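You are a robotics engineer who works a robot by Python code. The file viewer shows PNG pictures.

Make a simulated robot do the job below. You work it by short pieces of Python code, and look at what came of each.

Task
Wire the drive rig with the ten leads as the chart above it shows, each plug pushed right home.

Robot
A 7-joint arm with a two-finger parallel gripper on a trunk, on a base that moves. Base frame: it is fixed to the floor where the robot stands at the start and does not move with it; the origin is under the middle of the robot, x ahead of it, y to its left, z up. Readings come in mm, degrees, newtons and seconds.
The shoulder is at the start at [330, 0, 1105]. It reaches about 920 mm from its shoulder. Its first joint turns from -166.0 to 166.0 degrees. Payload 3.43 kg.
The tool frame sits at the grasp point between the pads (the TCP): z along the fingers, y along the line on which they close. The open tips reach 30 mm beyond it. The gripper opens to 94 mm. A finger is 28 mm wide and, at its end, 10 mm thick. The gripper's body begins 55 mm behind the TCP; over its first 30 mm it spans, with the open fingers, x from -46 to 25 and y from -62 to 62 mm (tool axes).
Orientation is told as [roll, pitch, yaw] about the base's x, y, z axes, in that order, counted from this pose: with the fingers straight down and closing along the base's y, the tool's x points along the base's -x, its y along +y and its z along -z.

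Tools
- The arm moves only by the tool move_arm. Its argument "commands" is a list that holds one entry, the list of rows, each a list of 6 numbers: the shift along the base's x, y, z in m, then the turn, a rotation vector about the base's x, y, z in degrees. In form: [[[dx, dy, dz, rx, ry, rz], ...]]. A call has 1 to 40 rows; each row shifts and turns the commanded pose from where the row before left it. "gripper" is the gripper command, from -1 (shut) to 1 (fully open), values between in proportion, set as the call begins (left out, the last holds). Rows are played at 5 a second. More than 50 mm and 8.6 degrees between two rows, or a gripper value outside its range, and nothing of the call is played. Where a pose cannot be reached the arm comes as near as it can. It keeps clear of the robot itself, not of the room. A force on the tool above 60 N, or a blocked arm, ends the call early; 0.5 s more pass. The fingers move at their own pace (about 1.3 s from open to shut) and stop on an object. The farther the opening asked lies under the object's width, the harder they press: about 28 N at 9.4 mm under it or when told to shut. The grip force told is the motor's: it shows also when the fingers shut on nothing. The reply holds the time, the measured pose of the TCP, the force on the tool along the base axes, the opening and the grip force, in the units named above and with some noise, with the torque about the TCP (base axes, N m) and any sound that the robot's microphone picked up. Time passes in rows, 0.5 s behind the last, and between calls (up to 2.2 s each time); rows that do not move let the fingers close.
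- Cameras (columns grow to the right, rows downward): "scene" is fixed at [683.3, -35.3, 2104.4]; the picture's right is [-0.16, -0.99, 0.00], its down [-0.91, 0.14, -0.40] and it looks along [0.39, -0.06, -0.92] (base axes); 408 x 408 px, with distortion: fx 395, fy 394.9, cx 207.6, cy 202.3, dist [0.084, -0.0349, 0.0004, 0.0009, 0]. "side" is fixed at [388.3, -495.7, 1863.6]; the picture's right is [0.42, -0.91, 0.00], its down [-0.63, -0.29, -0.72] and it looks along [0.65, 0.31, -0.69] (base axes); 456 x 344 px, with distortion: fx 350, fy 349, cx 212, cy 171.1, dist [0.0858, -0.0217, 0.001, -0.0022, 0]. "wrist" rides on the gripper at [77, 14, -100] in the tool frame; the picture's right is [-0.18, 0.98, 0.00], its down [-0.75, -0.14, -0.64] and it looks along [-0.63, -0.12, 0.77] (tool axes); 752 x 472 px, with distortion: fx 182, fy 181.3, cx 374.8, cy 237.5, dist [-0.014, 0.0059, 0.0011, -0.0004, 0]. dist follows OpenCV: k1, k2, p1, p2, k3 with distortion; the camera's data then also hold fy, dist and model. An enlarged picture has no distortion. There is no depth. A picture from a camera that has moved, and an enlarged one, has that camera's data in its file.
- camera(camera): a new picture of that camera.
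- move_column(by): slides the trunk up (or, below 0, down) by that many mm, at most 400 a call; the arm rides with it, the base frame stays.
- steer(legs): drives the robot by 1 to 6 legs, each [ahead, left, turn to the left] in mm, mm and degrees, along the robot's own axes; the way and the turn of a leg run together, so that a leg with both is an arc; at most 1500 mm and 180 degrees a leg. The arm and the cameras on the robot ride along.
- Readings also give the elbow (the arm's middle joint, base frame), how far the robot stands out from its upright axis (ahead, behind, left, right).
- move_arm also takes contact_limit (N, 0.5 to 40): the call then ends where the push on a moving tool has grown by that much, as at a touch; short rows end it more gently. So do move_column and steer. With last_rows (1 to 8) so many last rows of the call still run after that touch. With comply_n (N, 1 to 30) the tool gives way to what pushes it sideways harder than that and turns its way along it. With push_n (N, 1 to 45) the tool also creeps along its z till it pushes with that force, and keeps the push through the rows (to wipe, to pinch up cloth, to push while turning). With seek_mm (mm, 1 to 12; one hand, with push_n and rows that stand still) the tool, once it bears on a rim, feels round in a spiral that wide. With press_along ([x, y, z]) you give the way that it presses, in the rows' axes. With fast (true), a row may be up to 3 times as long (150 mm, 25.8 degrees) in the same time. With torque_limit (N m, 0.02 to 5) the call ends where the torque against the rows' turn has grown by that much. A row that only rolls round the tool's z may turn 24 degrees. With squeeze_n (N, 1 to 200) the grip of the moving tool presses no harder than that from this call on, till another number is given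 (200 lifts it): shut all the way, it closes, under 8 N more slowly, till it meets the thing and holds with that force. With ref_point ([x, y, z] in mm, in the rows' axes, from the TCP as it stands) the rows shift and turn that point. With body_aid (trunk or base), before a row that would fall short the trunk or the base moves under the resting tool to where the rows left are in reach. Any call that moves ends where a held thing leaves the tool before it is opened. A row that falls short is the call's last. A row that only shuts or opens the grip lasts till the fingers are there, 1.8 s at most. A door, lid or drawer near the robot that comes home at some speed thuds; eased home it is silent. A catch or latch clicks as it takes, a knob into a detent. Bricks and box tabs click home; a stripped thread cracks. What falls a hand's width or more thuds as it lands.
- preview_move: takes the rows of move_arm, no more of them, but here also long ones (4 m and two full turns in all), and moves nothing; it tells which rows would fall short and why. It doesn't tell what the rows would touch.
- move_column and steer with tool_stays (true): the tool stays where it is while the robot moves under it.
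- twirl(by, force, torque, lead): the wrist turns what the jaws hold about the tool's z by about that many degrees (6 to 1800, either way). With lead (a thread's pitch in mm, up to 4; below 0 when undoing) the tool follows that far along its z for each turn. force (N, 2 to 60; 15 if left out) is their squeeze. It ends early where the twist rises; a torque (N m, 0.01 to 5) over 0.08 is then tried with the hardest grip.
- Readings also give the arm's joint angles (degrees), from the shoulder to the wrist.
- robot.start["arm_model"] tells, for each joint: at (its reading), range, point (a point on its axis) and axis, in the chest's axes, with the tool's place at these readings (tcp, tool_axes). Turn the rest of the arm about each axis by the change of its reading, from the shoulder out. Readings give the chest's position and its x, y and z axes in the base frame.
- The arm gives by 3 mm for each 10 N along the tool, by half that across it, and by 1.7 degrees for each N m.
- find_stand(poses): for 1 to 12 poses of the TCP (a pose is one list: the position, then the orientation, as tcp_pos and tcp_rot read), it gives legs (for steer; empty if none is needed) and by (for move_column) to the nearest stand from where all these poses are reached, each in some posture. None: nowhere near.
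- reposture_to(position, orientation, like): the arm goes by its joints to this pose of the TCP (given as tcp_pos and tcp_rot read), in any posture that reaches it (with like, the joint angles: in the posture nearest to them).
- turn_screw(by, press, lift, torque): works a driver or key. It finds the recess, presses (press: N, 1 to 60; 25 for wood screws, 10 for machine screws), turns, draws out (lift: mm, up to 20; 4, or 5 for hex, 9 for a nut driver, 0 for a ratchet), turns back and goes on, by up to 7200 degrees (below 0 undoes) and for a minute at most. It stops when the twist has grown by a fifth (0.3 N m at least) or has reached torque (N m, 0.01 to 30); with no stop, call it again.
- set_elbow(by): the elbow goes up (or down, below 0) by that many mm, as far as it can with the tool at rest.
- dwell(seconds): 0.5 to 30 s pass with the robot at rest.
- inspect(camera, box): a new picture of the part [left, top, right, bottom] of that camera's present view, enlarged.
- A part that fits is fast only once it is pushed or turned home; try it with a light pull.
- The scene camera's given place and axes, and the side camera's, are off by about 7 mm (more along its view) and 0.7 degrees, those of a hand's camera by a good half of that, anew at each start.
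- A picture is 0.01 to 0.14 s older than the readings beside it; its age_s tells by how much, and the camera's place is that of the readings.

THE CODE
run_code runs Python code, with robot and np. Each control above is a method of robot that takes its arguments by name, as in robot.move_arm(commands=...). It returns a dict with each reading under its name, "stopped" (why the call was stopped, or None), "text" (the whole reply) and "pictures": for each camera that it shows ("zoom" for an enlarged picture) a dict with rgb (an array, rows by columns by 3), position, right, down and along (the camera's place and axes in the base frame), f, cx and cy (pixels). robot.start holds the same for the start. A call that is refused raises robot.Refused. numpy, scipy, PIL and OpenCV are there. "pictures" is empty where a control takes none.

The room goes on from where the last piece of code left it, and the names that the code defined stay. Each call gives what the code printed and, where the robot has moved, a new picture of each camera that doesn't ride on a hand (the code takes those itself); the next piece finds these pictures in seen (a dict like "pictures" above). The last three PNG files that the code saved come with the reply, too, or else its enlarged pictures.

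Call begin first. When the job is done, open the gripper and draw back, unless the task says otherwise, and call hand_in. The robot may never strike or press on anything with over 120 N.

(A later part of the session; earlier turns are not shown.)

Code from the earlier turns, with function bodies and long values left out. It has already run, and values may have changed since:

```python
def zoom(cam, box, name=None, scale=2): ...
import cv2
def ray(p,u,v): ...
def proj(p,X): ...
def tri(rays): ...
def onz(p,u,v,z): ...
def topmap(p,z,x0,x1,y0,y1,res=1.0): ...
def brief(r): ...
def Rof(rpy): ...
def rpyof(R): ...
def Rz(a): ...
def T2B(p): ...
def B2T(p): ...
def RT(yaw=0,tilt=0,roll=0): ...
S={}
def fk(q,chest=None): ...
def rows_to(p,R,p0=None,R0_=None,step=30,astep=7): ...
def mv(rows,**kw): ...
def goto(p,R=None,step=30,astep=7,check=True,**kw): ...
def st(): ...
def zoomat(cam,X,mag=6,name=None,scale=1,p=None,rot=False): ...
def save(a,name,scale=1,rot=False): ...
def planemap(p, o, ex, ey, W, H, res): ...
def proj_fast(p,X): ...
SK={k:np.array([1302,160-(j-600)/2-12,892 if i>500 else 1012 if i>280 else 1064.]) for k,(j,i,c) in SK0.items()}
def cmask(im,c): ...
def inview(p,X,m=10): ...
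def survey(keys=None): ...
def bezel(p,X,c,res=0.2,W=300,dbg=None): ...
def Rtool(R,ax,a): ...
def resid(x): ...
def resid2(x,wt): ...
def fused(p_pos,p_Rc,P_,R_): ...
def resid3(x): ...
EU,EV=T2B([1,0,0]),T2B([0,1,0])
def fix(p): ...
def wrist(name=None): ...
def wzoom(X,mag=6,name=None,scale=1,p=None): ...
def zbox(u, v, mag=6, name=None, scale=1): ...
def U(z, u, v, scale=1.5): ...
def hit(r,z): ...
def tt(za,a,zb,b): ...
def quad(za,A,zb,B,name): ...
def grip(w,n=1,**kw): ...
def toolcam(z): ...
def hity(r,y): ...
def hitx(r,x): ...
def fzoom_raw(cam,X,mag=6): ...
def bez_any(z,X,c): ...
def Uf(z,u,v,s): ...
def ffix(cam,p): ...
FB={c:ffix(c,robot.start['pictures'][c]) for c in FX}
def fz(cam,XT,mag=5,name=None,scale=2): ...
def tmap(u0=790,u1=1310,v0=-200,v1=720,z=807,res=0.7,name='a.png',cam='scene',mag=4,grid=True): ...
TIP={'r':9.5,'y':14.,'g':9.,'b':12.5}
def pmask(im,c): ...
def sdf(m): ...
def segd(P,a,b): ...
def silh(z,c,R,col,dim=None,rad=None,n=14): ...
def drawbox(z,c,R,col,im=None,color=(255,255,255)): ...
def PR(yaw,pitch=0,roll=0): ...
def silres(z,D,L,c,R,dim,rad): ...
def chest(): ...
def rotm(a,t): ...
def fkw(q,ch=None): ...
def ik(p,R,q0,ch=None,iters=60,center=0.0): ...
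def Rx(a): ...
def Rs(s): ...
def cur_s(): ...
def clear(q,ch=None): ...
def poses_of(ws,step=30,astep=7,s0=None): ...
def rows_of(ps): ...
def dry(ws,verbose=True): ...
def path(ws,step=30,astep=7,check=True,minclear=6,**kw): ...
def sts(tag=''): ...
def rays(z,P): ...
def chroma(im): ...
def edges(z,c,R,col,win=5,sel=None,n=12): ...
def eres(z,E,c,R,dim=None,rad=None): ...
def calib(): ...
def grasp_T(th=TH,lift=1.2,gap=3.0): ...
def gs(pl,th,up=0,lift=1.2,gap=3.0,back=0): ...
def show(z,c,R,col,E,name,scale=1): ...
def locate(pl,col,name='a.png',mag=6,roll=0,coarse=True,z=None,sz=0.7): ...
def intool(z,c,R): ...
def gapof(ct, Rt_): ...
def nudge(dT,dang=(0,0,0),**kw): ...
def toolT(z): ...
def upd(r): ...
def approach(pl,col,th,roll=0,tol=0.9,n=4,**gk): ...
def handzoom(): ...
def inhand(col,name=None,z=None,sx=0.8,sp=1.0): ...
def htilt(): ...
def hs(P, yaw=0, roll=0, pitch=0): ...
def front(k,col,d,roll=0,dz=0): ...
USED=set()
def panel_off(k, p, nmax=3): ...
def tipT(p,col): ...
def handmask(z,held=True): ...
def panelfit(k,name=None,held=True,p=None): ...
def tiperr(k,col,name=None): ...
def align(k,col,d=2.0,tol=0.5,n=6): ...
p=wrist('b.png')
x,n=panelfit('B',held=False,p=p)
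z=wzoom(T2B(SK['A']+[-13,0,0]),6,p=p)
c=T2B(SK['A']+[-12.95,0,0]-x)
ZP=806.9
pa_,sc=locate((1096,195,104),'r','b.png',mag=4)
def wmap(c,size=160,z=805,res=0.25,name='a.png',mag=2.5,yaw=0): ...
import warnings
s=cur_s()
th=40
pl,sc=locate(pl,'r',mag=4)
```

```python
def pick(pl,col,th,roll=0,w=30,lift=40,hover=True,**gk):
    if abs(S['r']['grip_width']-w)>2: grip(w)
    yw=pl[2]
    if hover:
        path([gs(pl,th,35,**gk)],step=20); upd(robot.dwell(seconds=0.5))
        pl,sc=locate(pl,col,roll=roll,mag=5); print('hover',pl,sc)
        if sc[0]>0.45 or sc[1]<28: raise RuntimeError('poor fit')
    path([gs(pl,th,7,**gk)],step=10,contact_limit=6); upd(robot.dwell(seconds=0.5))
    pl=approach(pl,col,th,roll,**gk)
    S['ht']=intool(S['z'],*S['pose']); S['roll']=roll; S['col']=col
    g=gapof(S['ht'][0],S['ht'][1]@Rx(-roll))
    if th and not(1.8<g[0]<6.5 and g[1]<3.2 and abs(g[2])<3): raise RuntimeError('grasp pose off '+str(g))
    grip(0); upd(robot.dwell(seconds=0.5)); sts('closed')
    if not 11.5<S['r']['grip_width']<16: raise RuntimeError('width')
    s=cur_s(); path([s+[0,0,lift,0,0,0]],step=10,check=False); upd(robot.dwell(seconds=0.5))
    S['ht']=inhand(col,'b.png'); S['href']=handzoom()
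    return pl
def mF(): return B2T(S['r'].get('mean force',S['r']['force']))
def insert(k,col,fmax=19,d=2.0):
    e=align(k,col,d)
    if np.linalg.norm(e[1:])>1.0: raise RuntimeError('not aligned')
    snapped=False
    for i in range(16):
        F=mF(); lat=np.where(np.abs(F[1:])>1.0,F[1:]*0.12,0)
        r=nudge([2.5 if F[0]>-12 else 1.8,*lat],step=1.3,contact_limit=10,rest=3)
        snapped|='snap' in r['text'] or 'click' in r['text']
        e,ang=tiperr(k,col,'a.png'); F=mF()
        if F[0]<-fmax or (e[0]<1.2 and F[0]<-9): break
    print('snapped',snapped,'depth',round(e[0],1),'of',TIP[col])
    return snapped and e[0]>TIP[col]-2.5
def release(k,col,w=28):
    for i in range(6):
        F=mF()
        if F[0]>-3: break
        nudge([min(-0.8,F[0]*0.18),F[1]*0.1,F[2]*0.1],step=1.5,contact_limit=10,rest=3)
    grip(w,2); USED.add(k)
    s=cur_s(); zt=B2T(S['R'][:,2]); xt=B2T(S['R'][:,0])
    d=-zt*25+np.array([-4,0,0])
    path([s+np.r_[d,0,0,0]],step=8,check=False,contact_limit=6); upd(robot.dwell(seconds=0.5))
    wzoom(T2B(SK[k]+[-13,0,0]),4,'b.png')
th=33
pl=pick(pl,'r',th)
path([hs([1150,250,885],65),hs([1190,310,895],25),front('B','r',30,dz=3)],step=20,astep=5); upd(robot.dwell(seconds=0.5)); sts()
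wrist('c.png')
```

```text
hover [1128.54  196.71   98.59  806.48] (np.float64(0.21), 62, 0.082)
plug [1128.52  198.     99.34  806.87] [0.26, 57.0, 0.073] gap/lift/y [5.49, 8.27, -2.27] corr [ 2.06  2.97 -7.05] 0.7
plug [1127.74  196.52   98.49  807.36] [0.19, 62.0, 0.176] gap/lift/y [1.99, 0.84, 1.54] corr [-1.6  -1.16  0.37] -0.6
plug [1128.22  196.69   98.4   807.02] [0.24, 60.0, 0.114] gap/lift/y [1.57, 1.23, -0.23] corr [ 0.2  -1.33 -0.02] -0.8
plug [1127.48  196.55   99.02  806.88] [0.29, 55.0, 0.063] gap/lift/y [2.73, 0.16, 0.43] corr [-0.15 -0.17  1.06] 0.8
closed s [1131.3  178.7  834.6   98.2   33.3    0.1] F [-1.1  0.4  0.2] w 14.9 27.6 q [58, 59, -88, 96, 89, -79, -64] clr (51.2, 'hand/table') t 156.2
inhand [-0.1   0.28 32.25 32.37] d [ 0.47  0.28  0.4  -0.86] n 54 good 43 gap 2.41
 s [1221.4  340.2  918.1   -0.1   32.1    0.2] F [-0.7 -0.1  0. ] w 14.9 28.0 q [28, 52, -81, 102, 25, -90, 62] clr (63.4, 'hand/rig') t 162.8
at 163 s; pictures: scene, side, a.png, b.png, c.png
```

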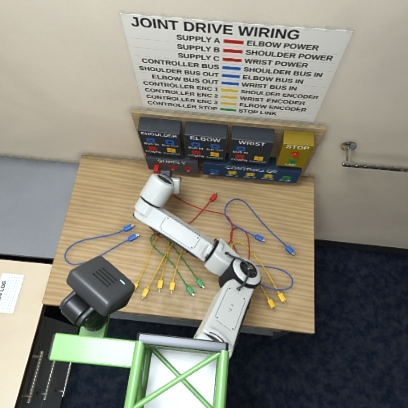

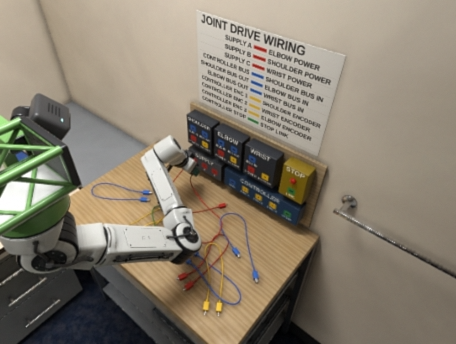

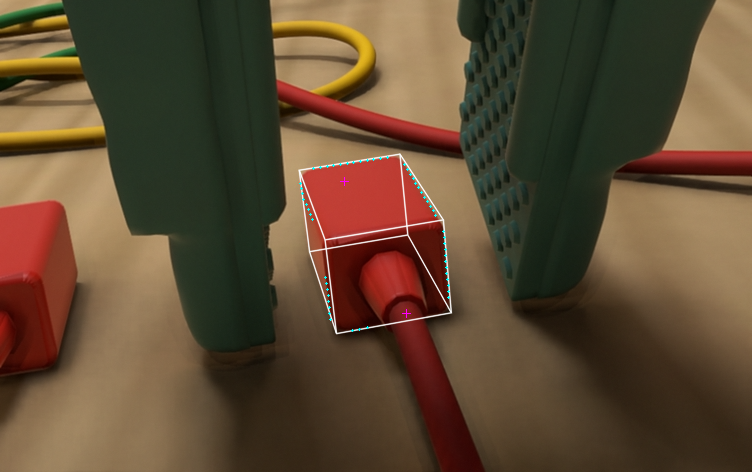

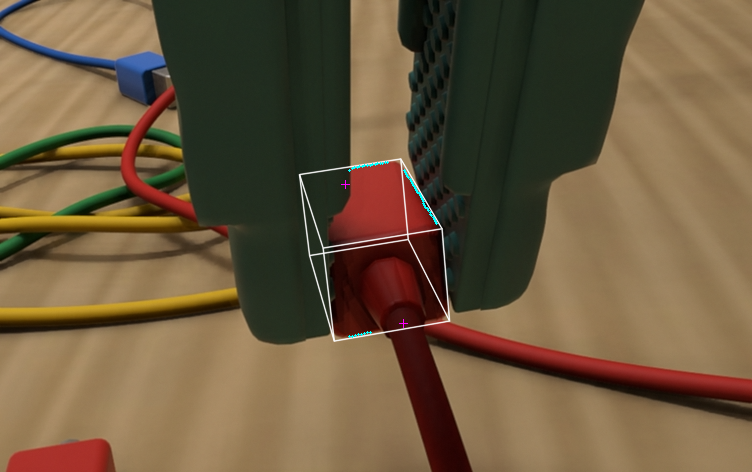

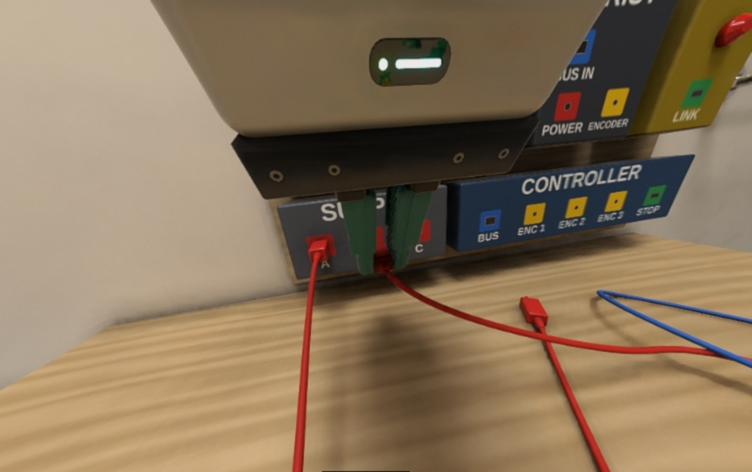

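```python
ok=insert('B','r')
if ok:
    release('B','r')
    s=cur_s(); path([s+[-60,0,90,0,0,0],[1050,-150,1050,0,20,0]]); tmap()
```

```text
tip err [-31.67   0.33   1.99] ang [-0.1 -0.3  0.2] camcorr [ 0.19  0.85 -0.  ] (15, 12, 3) F [ 0.1 -0.1 -0.4]
  tip err [-1.45 -1.59 -1.27] ang [-0.1 -0.3  0.1] camcorr [ 0.52  0.21 -0.34] (32, 13, 19) F [ 0.2 -0.2 -0.1]
  tip err [-1.2   0.89  1.12] ang [-0.1 -0.3  0.2] camcorr [ 0.19  0.29 -0.44] (36, 15, 21) F [ 0.  -0.2 -0. ]
  tip err [-0.69 -0.61 -0.45] ang [-0.1 -0.3  0.2] camcorr [0.07 0.46 0.31] (34, 14, 20) F [ 0.1 -0.1 -0. ]
  tip err [-1.52  0.34  0.52] ang [-0.1 -0.3  0.2] camcorr [ 0.5   0.47 -0.38] (34, 14, 20) F [-0.2 -0.3 -0.4]
  tip err [-1.48  0.43 -0.01] ang [-0.1 -0.3  0.2] camcorr [0.72 0.66 0.21] (34, 14, 20) F [-0.3  0.1 -0.6]
  tip err [ 0.29 -0.23  0.18] ang [-0.  -0.3  0.2] camcorr [ 1.05 -0.02  0.58] (34, 14, 20) F [-1.   0.3  0.2]
  tip err [ 2.48 -0.25  0.1 ] ang [ 0.1 -0.3  0.2] camcorr [ 0.68  0.14 -0.42] (36, 15, 21) F [-4.   0.8  1.1]
  tip err [ 3.71 -0.13  0.25] ang [-0.1 -0.6  0.1] camcorr [ 1.27  0.58 -0.04] (36, 15, 21) F [-7.  -1.   1.3]
  tip err [ 4.94 -0.22  0.08] ang [-0.2 -0.7  0.1] camcorr [ 0.56 -0.08 -0.19] (37, 16, 21) F [-10.4  -2.6   2. ]
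  tip err [ 7.57 -0.13  0.22] ang [-0.  -0.7  0.2] camcorr [ 0.93  0.39 -0.45] (37, 16, 21) F [-8.9 -1.1  1.5]
  >> heard: snap
  tip err [ 9.31 -0.14  0.19] ang [ 0.1 -0.7  0.2] camcorr [ 0.84  0.55 -0.3 ] (39, 17, 22) F [-11.4   0.9   2.1]
  tip err [ 9.24 -0.04  0.16] ang [-0.1 -1.2  0.1] camcorr [ 1.03  0.71 -0.07] (39, 17, 22) F [-19.8  -2.3   2.4]
snapped True depth 9.2 of 9.5
at 187 s; pictures: scene, side, b.png, a.png
```

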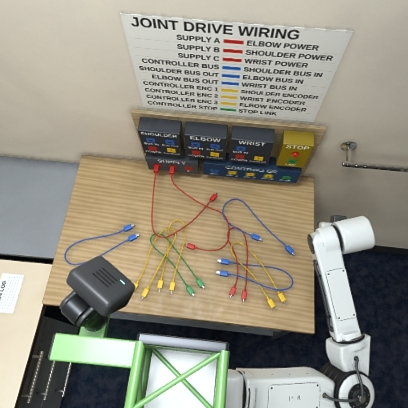

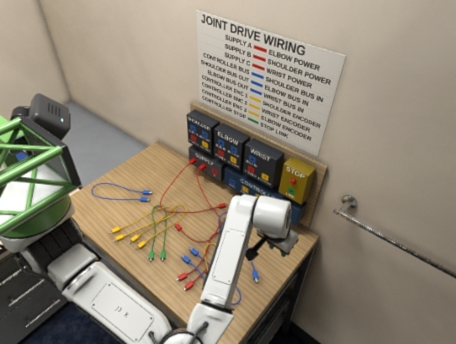

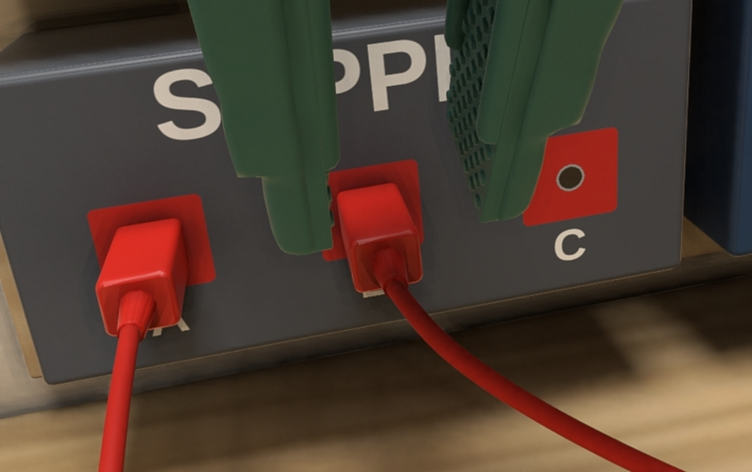

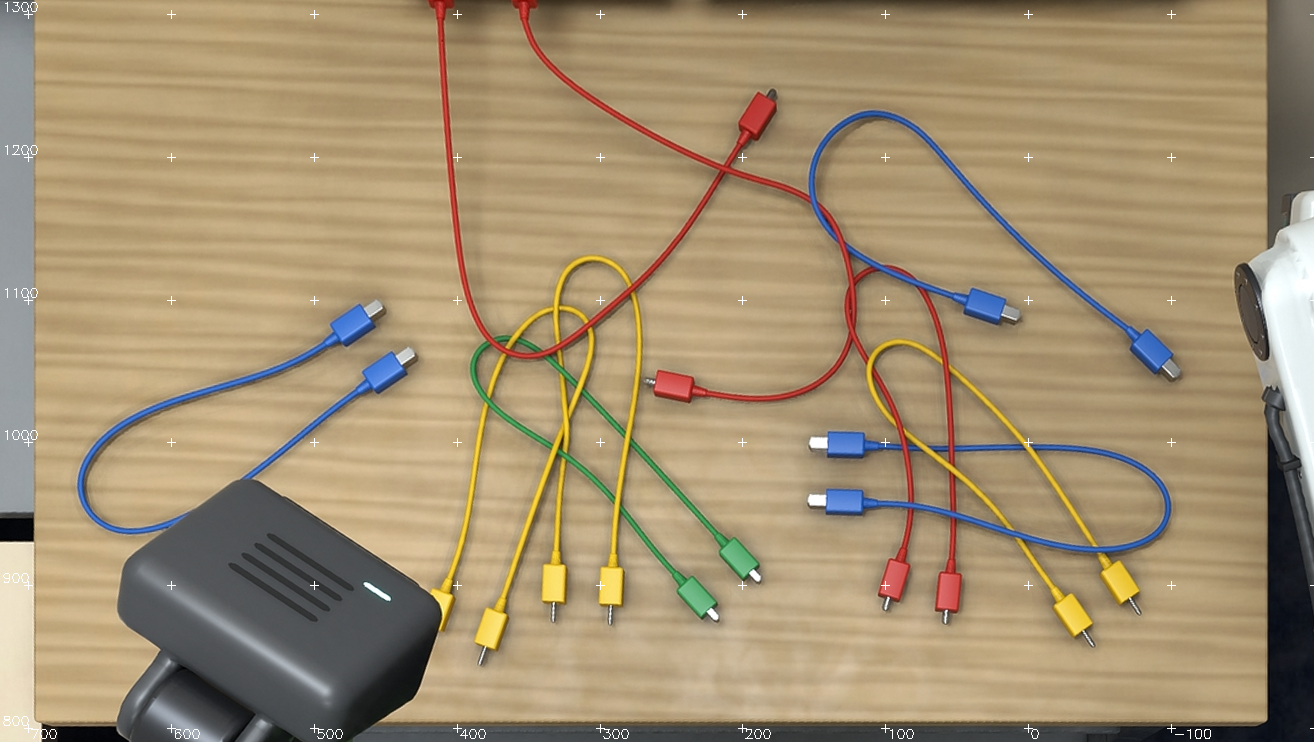

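```python
def align(k,col,d=2.0,tol=0.55,n=7):
    for i in range(n):
        e,ang=tiperr(k,col,'a.png')
        if np.linalg.norm(e[1:])<tol and abs(e[0]+d)<1.5: break
        g=0.6 if i else 0.8
        if i<n-1: nudge([(-d-e[0])*(0.93 if e[0]<-10 else g) if abs(e[0]+d)>1 else 0,-e[1]*g,-e[2]*g],step=8,contact_limit=5)
    return e
pl=(904,92,163); th=33
dry([[980,0,1000,80,25,0],gs(pl,th,100),gs(pl,th,0)])
path([[980,0,1000,80,25,0],gs(pl,th,100)])
pl=pick(pl,'r',th,lift=25)
path([hs([915,190,850],135)],step=12,astep=4); sts()
fz('scene',[980,120,820],3,'c.png')
```

```text
dry: q [72, 79, -114, 120, 99, -88, -114] err 0.0 clear (51.6, 'hand/table') | every row is in reach
hover [904.99  93.14 163.02 806.1 ] (np.float64(0.2), 62, 0.12)
plug [903.76  95.45 162.83 806.58] [0.24, 61.0, 0.19] gap/lift/y [5.91, 6.59, -0.14] corr [-2.76  1.03 -5.39] 0.2
plug [904.09  94.67 163.49 806.51] [0.26, 58.0, 0.108] gap/lift/y [1.17, 0.17, -0.03] corr [ 1.76 -0.42  1.02] 0.2
plug [905.16  93.92 162.47 806.82] [0.21, 63.0, 0.22] gap/lift/y [3.09, 0.84, 0.99] corr [-0.47 -1.16  0.35] -0.9
plug [906.59  92.96 161.86 806.63] [0.32, 59.0, 0.124] gap/lift/y [0.9, 0.46, -0.18] corr [ 1.97 -0.68  0.73] -0.7
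Traceback (most recent call last):
  File "code45", line 12, in <module>
    pl=pick(pl,'r',th,lift=25)
  File "code43", line 13, in pick
    if th and not(1.8<g[0]<6.5 and g[1]<3.2 and abs(g[2])<3): raise RuntimeError('grasp pose off '+str(g))
                                                              ^^^^^^^^^^^^^^^^^^^^^^^^^^^^^^^^^^^^^^^^^^^^
RuntimeError: grasp pose off (np.float64(0.9), np.float64(0.46), np.float64(-0.18))
at 200 s; pictures: scene, side, a.png
```

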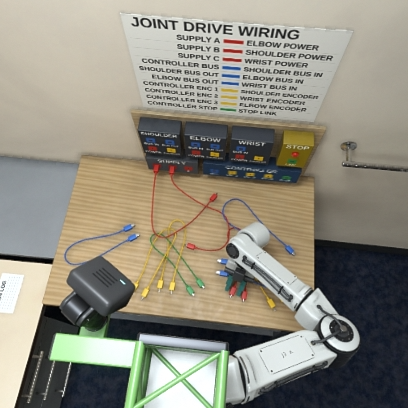

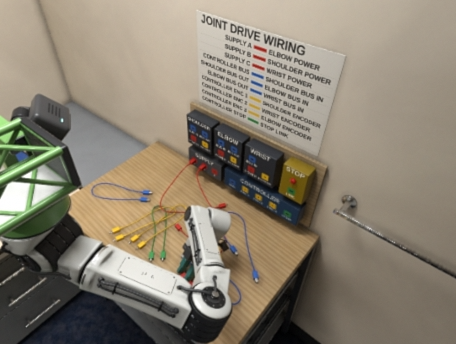

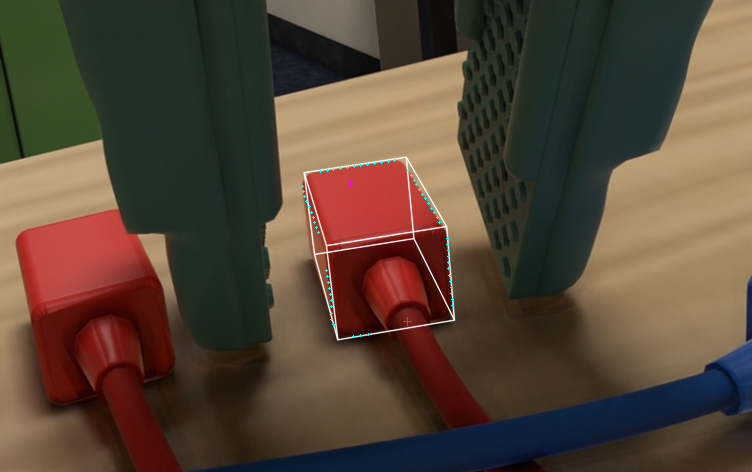

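```python
def pmask(im,c):
    h=cv2.cvtColor(cv2.GaussianBlur(np.ascontiguousarray(im),(0,0),0.8),cv2.COLOR_RGB2HSV).astype(int);H,Sa,V=h[...,0],h[...,1],h[...,2]
    if c=='r': return ((H<5)|(H>170))&(Sa>110)&(V>35)
    if c=='y': return (H>14)&(H<33)&(Sa>165)&(V>60)
    if c=='b': return (H>100)&(H<120)&(Sa>90)&(V>35)
    if c=='g': return (H>45)&(H<80)&(Sa>60)&(V>25)
def approach(pl,col,th,roll=0,n=5,hist=None,**gk):
    hist=[] if hist is None else hist; zp=ZP+(1.0 if roll else 0)
    for i in range(n):
        x,sc=locate(pl,col,roll=roll); z=S['z']; c,R=S['pose']
        v=c-z['position']; v/=np.linalg.norm(v); c0=c+v*(zp-c[2])/v[2]
        hist.append((np.r_[B2T(c0)[:2],x[2]],v[2]**2/(v[2]**2+0.5)))
        w=np.array([h[1] for h in hist]); av=(np.array([h[0] for h in hist])*w[:,None]).sum(0)/w.sum(); pl=np.r_[av,zp]
        c=c+v*((T2B([av[0],av[1],zp])-c)@v); S['pose']=(c,R)
        ct,Rt_=intool(z,c,R); g=gapof(ct,Rt_@Rx(-roll))
        d=gs(np.r_[B2T(c)[:2],av[2],c[2]],th,**gk)[:3]-toolT(z); da=(av[2]-cur_s()[3]+180)%360-180
        print('plug',x,[float(a) for a in sc],'gap/lift/y',[float(a) for a in g],'corr',d,round(da,1))
        if (np.linalg.norm(d[:2])<1.3 and -1.0<d[2]<0.8 and abs(da)<1.5) or i==n-1: break
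        gn=0.9 if np.linalg.norm(d)>4 else 0.65
        nudge(d*gn,(da*gn if abs(da)>0.8 else 0,0,0),contact_limit=5)
    return pl
def pick(pl,col,th,roll=0,w=30,lift=40,hover=True,hist=None,**gk):
    gk.setdefault('gap',3.6); hist=hist or []
    if abs(S['r']['grip_width']-w)>2: grip(w)
    if hover:
        path([gs(pl,th,35,**gk)],step=20); upd(robot.dwell(seconds=0.5))
        pl,sc=locate(pl,col,roll=roll,mag=5); print('hover',pl,sc)
        if sc[0]>0.45 or sc[1]<28: raise RuntimeError('poor fit')
        hist.append((pl[:3].copy(),0.35)); pl[3]=ZP+(1.0 if roll else 0)
        path([gs(pl,th,7,**gk)],step=10,contact_limit=6); upd(robot.dwell(seconds=0.5))
    pl=approach(pl,col,th,roll,hist=hist,**gk); S['pl']=pl; S['hist']=hist
    S['ht']=intool(S['z'],*S['pose']); S['roll']=roll; S['col']=col
    g=gapof(S['ht'][0],S['ht'][1]@Rx(-roll))
    if th and not(1.8<g[0]<6.5 and g[1]<3.2 and abs(g[2])<3): raise RuntimeError('grasp pose off '+str(g))
    grip(0); upd(robot.dwell(seconds=0.5)); sts('closed')
    if not 11.5<S['r']['grip_width']<16: raise RuntimeError('width')
    s=cur_s(); path([s+[0,0,lift,0,0,0]],step=10,check=False); upd(robot.dwell(seconds=0.5))
    S['ht']=inhand(col,'b.png'); S['href']=handzoom()
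    return pl
pl=pick((905,94,163),'r',th,lift=25,hover=False,hist=[(np.array([904.3,93.5,163]),0.35),(np.array([904.9,94.2,162.7]),0.8)])
path([hs([915,190,850],135)],step=12,astep=4); sts()
fz('scene',[980,120,820],3,'c.png')
```

```text
plug [905.98  93.39 161.19 806.33] [0.39, 56.0, 0.088] gap/lift/y [2.14, 1.01, -0.48] corr [ 1.52 -0.01  0.18] -0.0
plug [903.62  94.49 162.24 806.48] [0.34, 58.0, 0.133] gap/lift/y [4.04, 1.49, -0.06] corr [-0.44  0.18 -0.29] -0.1
closed s [923.1  87.7 833.7 162.5  33.    0.1] F [ 0.2  0.3 -0.1] w 14.6 27.7 q [73, 75, -111, 120, 96, -93, -113] clr (52.5, 'hand/table') t 202.1
inhand [-0.99  0.13 33.25 31.43] d [ 0.02  0.13 -0.4  -1.54] n 52 good 34 gap 3.54
 s [928.1 176.2 878.  135.2  31.7  -0.2] F [ 0.2 -0.  -0.6] w 14.6 27.7 q [74, 72, -106, 130, 97, -83, -79] clr (97.3, 'hand/table') t 205.7
at 206 s; pictures: scene, side, a.png, b.png, c.png
```

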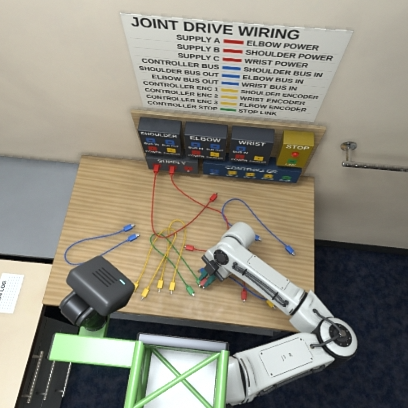

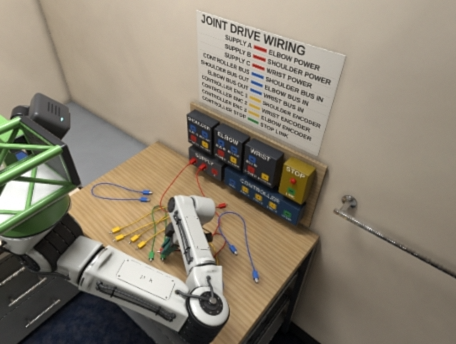

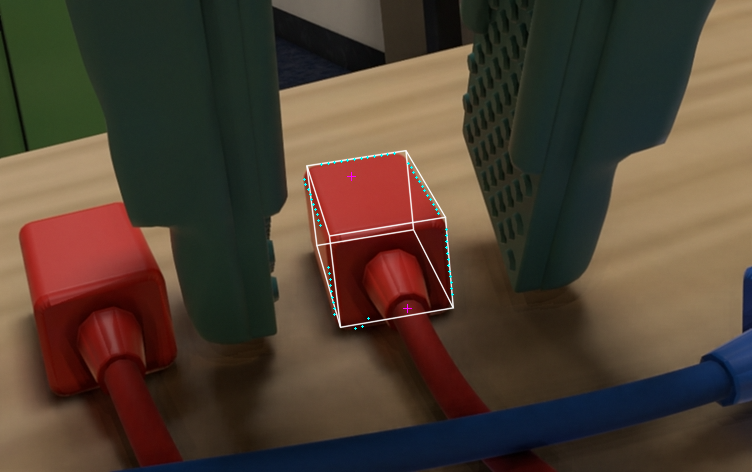

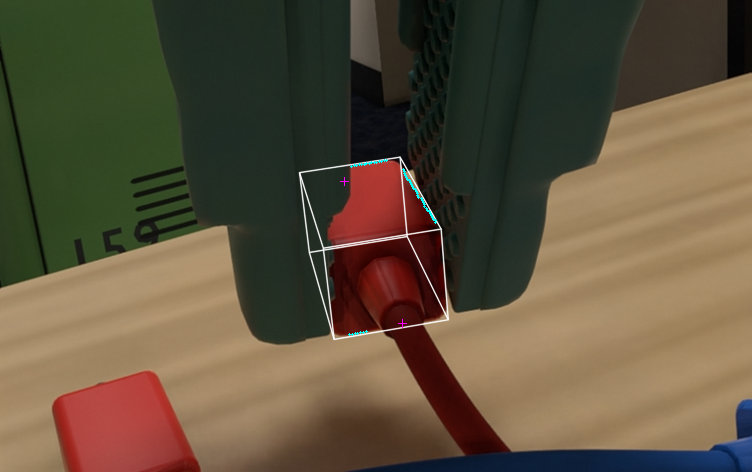

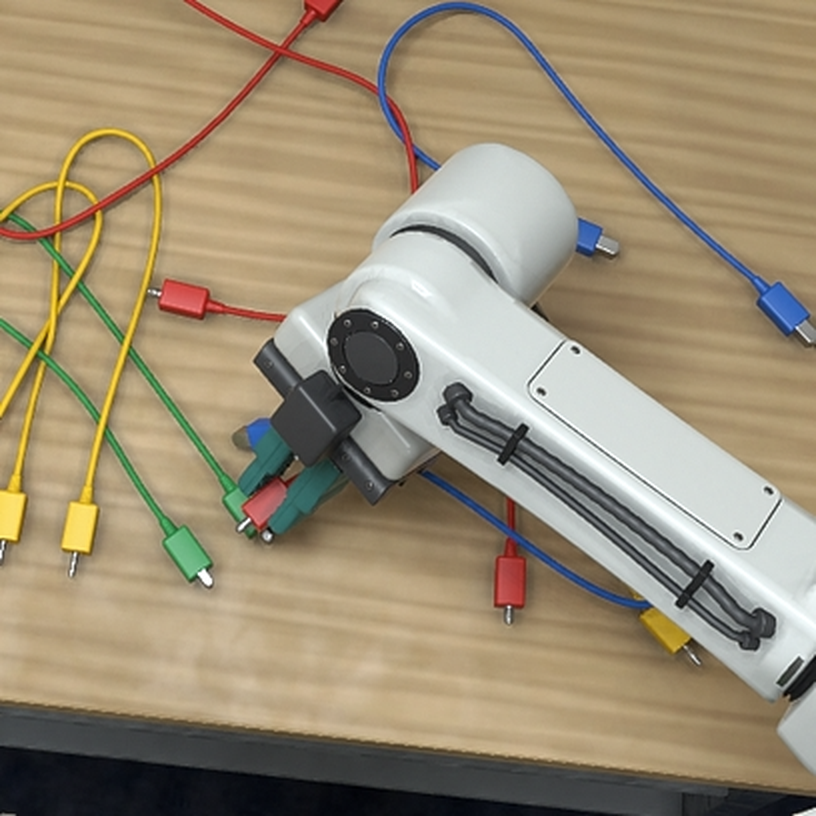

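```python
wrist('a.png'); fz('side',[960,140,820],4,'b.png')
```

```text
at 206 s; pictures: a.png, b.png
```

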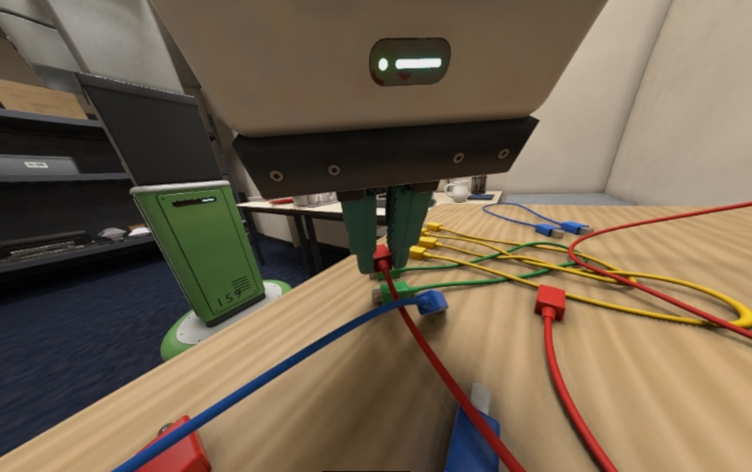

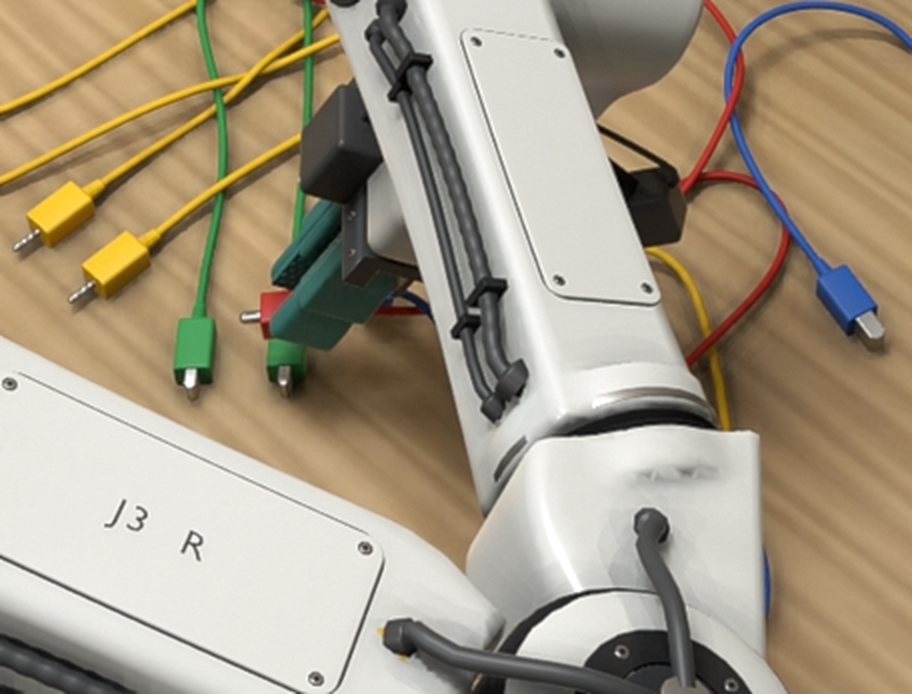

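```python
path([hs([1010,235,890],90)],step=12,astep=4); sts()
wrist('a.png'); fz('scene',[1000,100,820],3,'b.png')
```

```text
s [1011.5  217.6  918.    89.9   31.5    0.2] F [-0.5 -0.4 -0.6] w 14.6 27.8 q [73, 69, -100, 132, 85, -70, -32] clr (138.7, 'hand/table') t 208.6
at 209 s; pictures: scene, side, a.png, b.png
```

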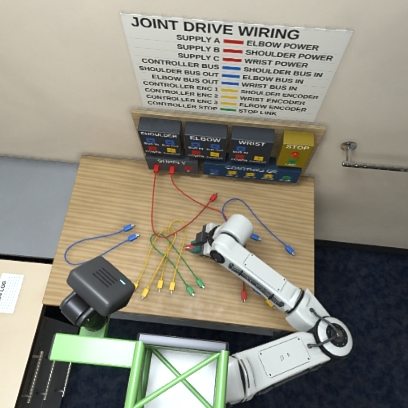

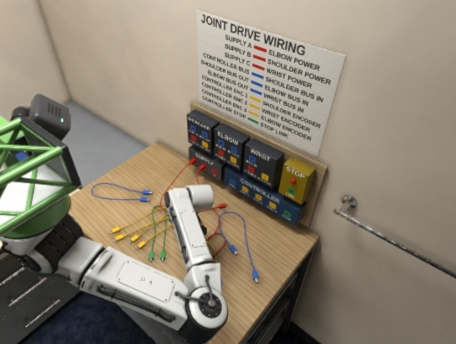

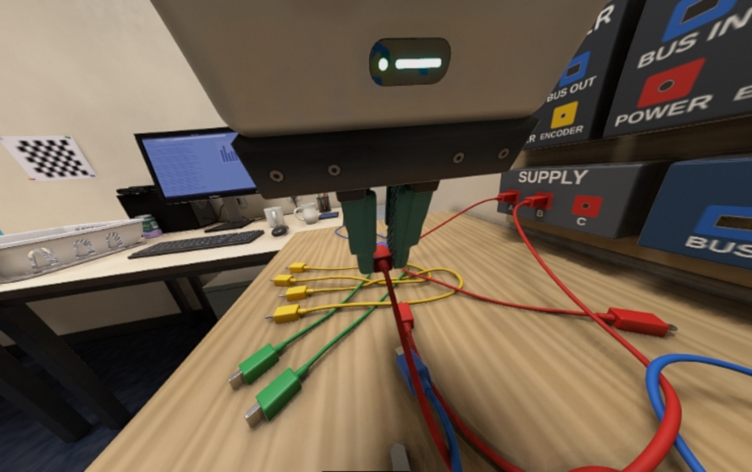

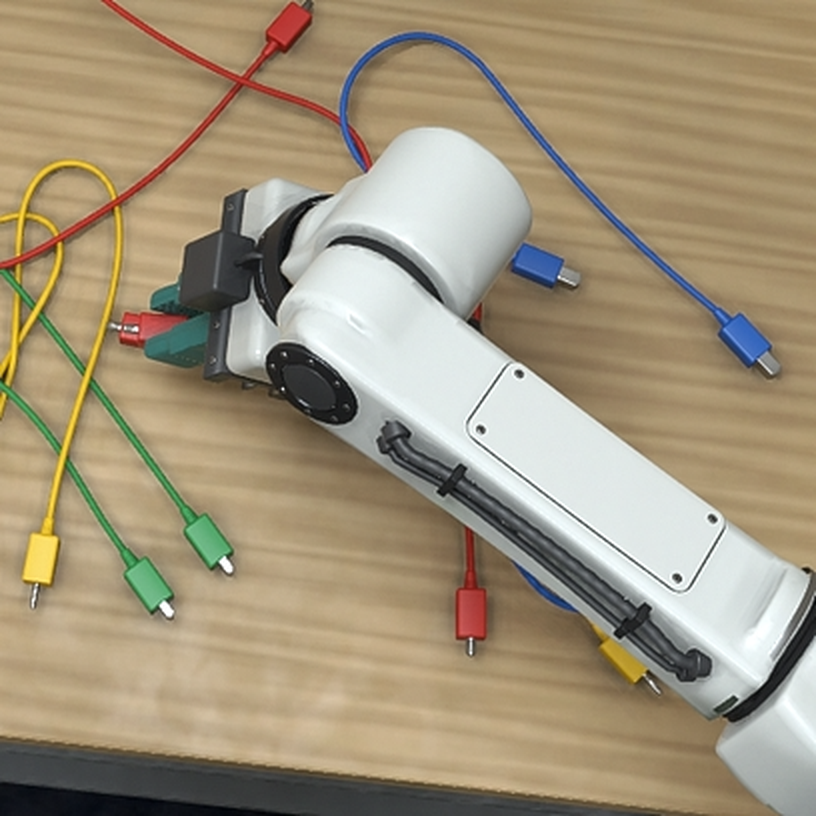

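```python
path([hs([1130,270,905],40),front('C','r',35,dz=12),front('C','r',25,dz=1)],step=14,astep=4); upd(robot.dwell(seconds=0.5)); sts()
wrist('a.png'); fz('scene',[1050,120,820],3,'b.png')
z=handzoom(); save(drawbox(z,*S['ht'],'r'),'c.png',1,True)
```

```text
s [1228.6  284.2  916.8    0.2   31.1    0.1] F [ 0.2 -0.6 -0.9] w 14.6 28.1 q [37, 58, -87, 104, 31, -86, 62] clr (56.0, 'hand/rig') t 214.7
at 215 s; pictures: scene, side, a.png, b.png, c.png
```

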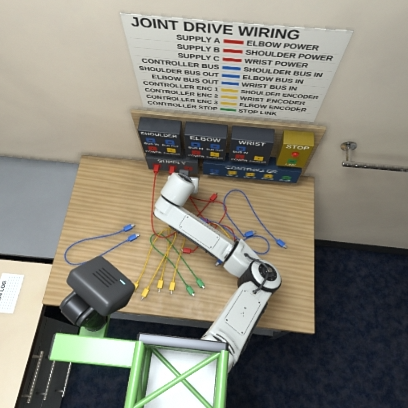

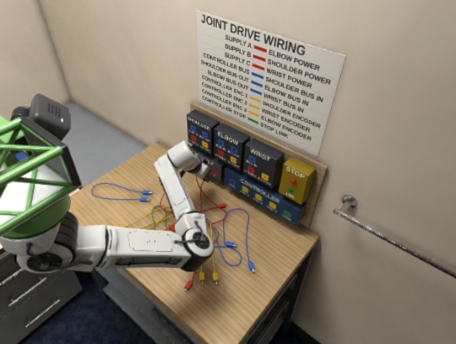

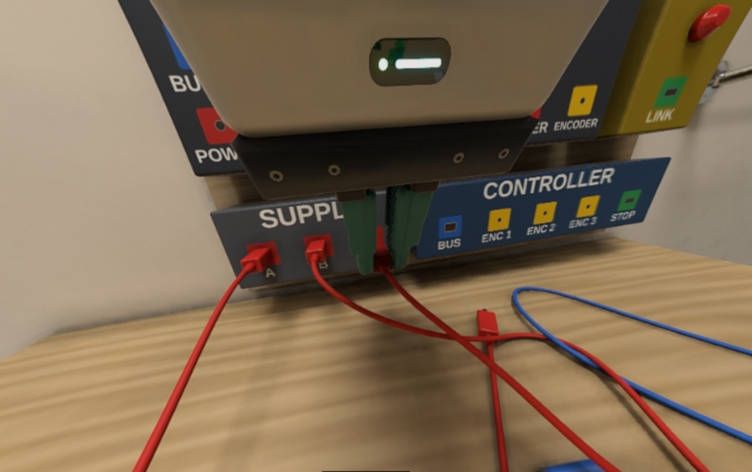

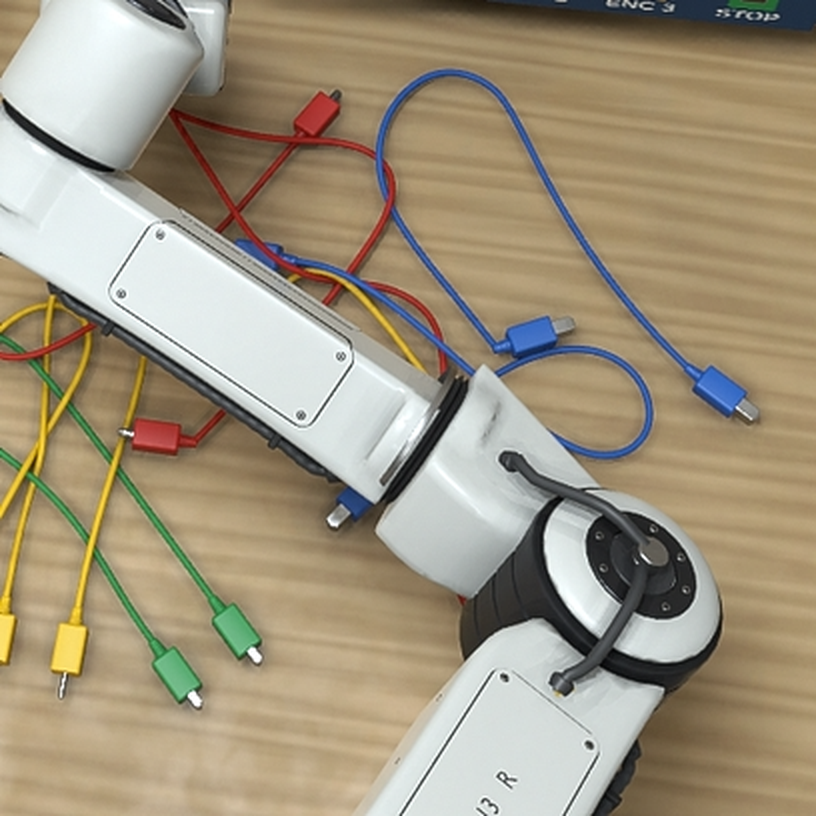

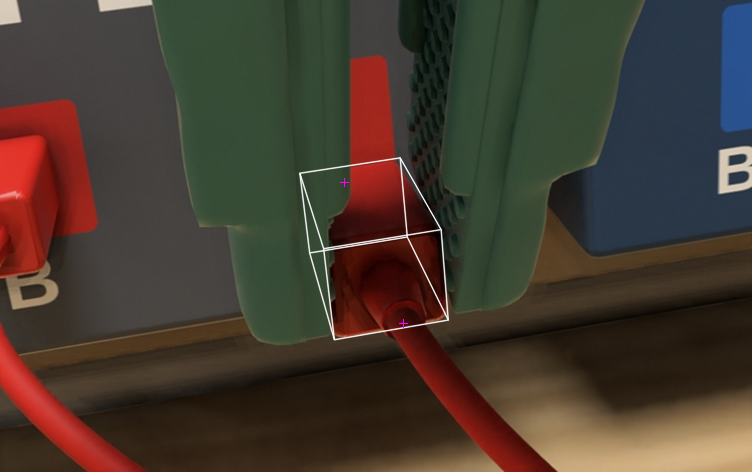

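```python
PARK=[1050,-200,1060,0,20,0]
ok=insert('C','r')
if ok:
    release('C','r')
    s=cur_s(); path([s+[-60,0,90,0,0,0],PARK]); tmap()
```

```text
tip err [-24.53  -0.68   0.12] ang [ 0.1 -0.3  0.1] camcorr [-0.93  0.75 -0.6 ] (48, 22, 24) F [-0.2 -0.3 -0.5]
  tip err [-2.99 -0.46  0.97] ang [-0.2 -0.4  0.1] camcorr [ 0.2  -0.27 -0.32] (48, 24, 24) F [ 0.3  0.2 -0.6]
  tip err [-2.85 -0.43 -0.74] ang [-0.2 -0.4  0.1] camcorr [ 1.31  0.46 -0.23] (49, 24, 23) F [-0.   0.6 -0.6]
  tip err [-3.86  0.68 -0.64] ang [-0.2 -0.3  0.1] camcorr [ 0.66 -0.53 -0.16] (49, 24, 25) F [-0.  -0.1 -0.1]
  tip err [-2.35 -0.3  -0.09] ang [-0.2 -0.4  0.1] camcorr [ 0.45  0.1  -0.37] (49, 24, 25) F [ 0.1 -0.2 -0. ]
  tip err [-0.02  0.65  0.16] ang [-0.1 -0.4  0.1] camcorr [ 0.84 -0.17 -0.36] (49, 24, 25) F [-0.6 -0.3 -0. ]
  tip err [ 2.16 -0.43  0.34] ang [-0.3 -0.4 -0. ] camcorr [-0.08 -0.93 -0.37] (49, 24, 24) F [-2.9 -1.6  1. ]
  tip err [ 2.68 -0.15  0.48] ang [-0.2 -0.5 -0.1] camcorr [ 0.04 -0.69 -0.51] (49, 24, 25) F [-5.4 -1.4  1.7]
  tip err [ 4.99 -0.5   0.27] ang [-0.1 -0.7 -0. ] camcorr [ 0.16  0.82 -0.6 ] (49, 24, 25) F [-9.1 -1.1  2. ]
  tip err [ 7.55 -0.33  0.29] ang [-0.3 -0.8 -0.1] camcorr [ 0.26 -0.46 -0.3 ] (49, 24, 25) F [-9.1 -2.4  1.4]
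  >> heard: snap
  tip err [ 9.62 -0.31  0.19] ang [-0.3 -1.1 -0.1] camcorr [ 0.95 -0.18 -0.76] (49, 24, 25) F [-11.5  -2.6   0.6]
  tip err [ 9.73 -0.36  0.2 ] ang [-0.2 -1.3 -0.1] camcorr [ 0.55 -0.45 -0.41] (49, 24, 25) F [-18.8  -2.2   1.9]
  tip err [ 9.95 -0.43  0.13] ang [-0.3 -1.4 -0.1] camcorr [ 1.07 -0.14 -0.37] (49, 24, 25) F [-21.5  -2.9   1.7]
snapped True depth 9.9 of 9.5
at 240 s; pictures: scene, side, b.png, a.png
```

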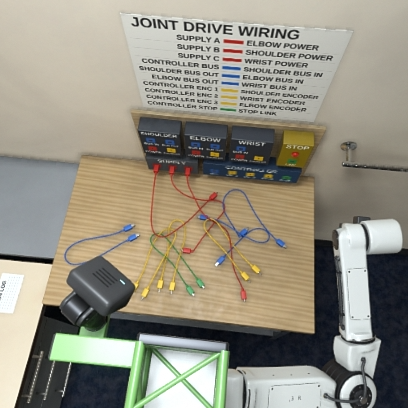

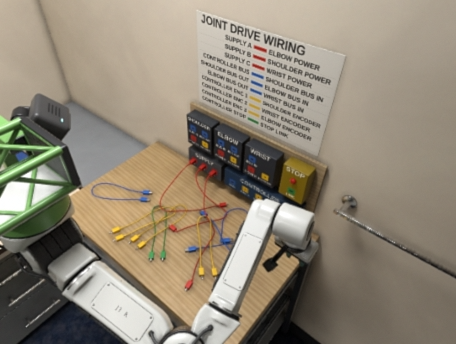

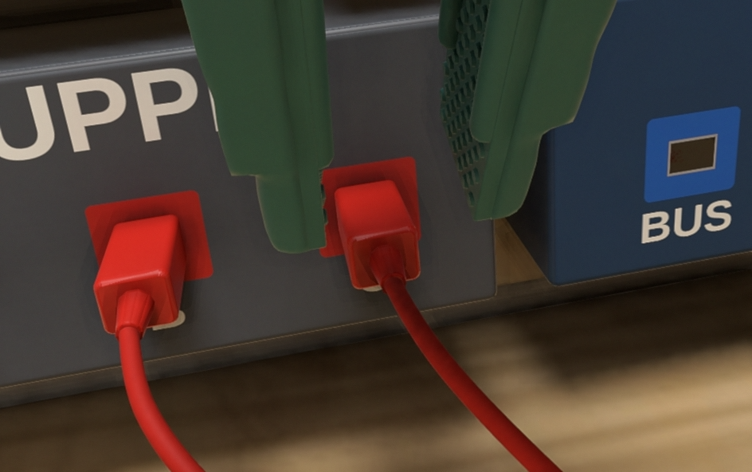

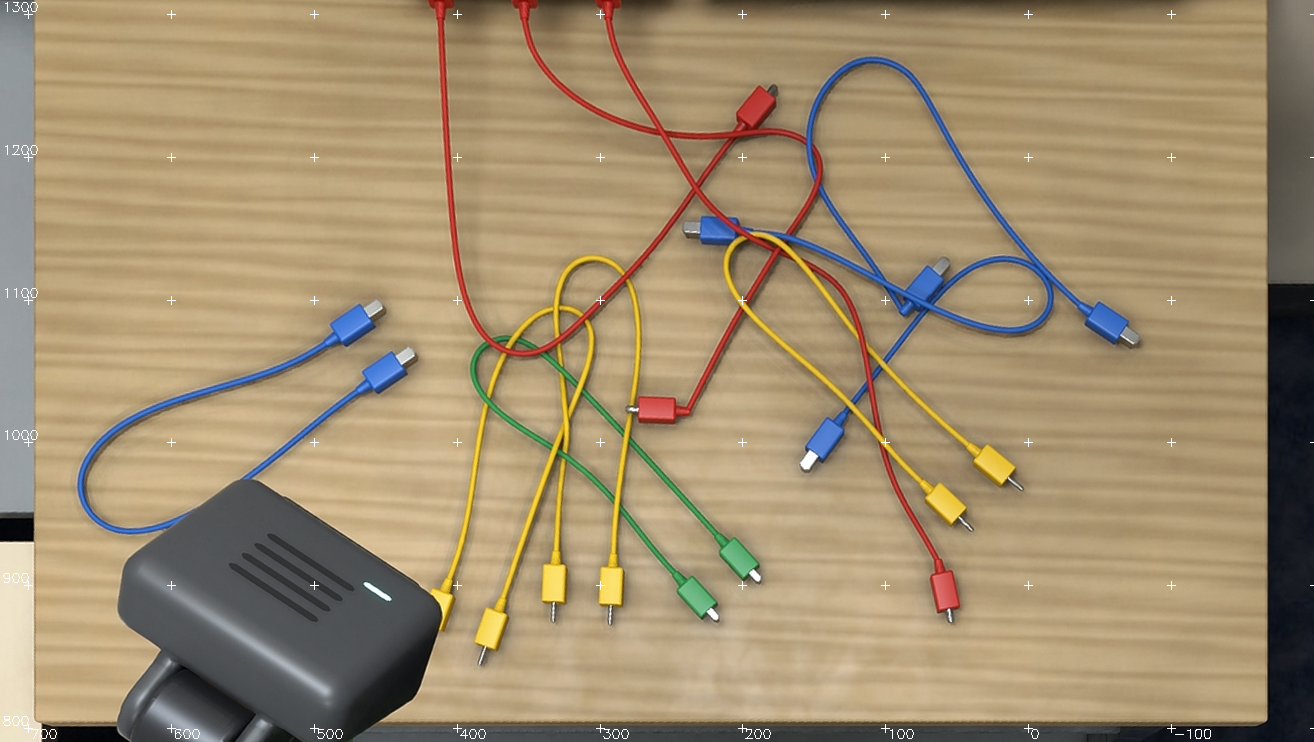

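```python
tmap(960,1280,-100,320,res=0.35,mag=6,grid=True)
fz('side',[1130,160,810],5,'b.png',2.5)
```

```text
at 240 s; pictures: a.png, b.png
```

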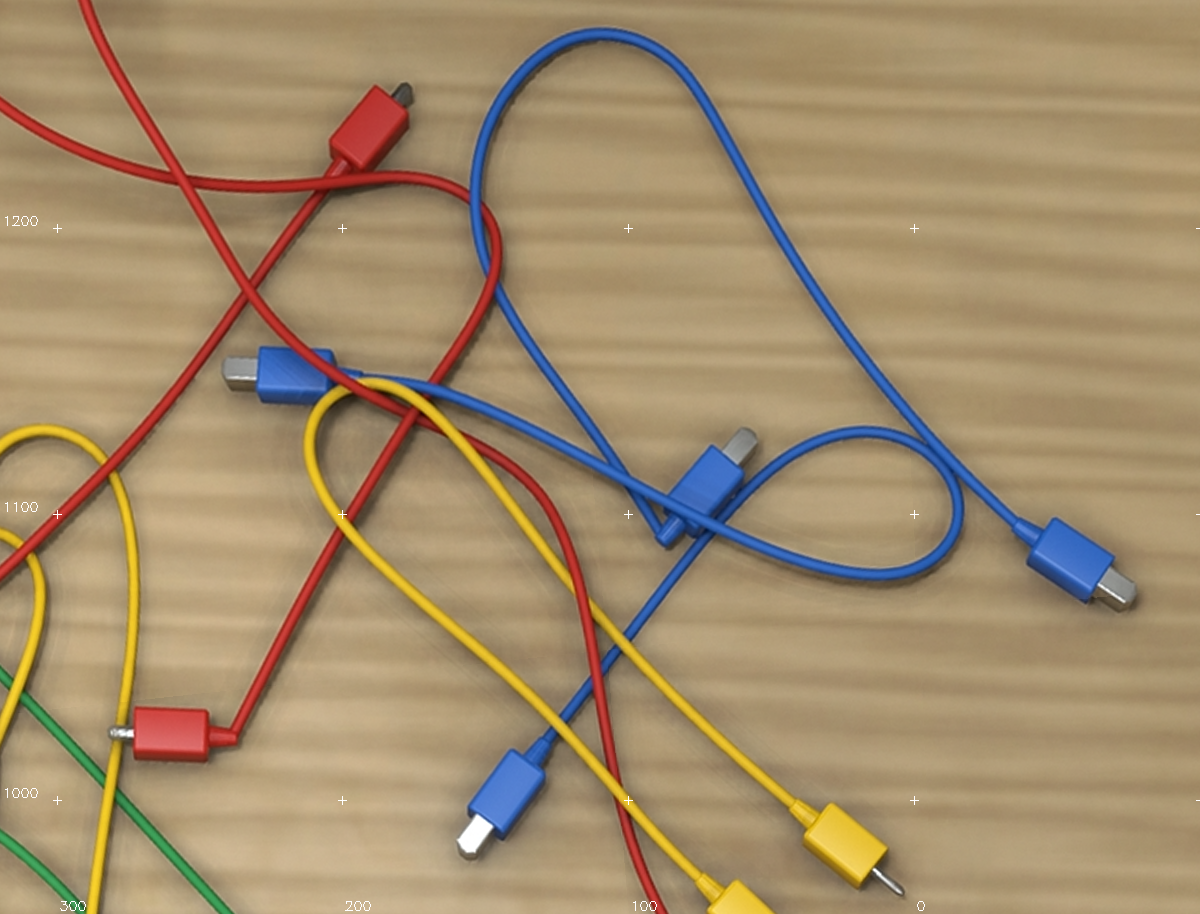

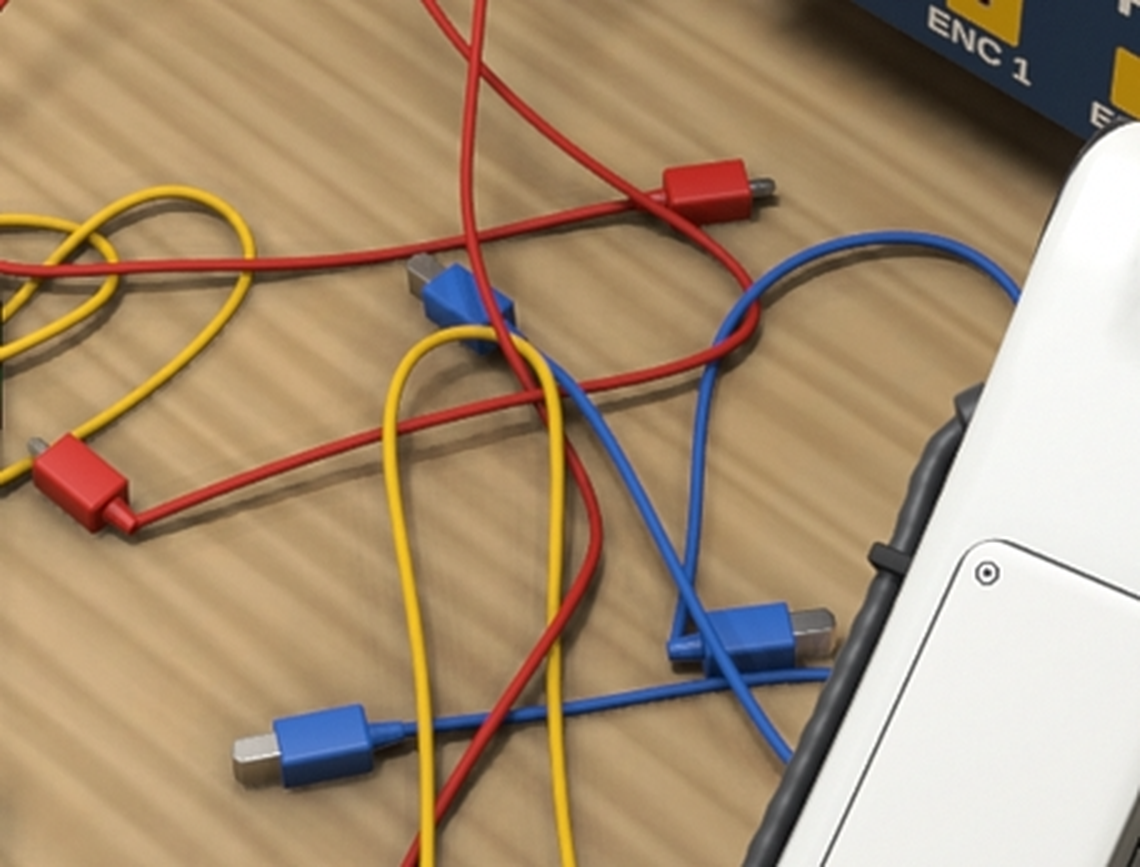

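```python
path([[950,-330,1120,0,10,0]])
A_=tmap(960,1280,-100,320,z=803,res=0.35,mag=6,name=None); mA=S['map'][0]
B_=tmap(960,1280,-100,320,z=803,res=0.35,mag=6,name='b.png',cam='side'); mB=S['map'][0]
save(((A_.astype(int)+B_)//2).astype(np.uint8),'a.png')
for cam in FB:
    o=B2T(FB[cam]['position']); print(cam,o,'shift per mm of height',(np.array([1130,130])-o[:2])/(o[2]-803))
```

```text
scene [ 661.86  151.25 2108.02] shift per mm of height [ 0.36 -0.02]
side [ 504.63 -377.26 1856.84] shift per mm of height [0.59 0.48]
at 242 s; pictures: scene, side, b.png, a.png
```

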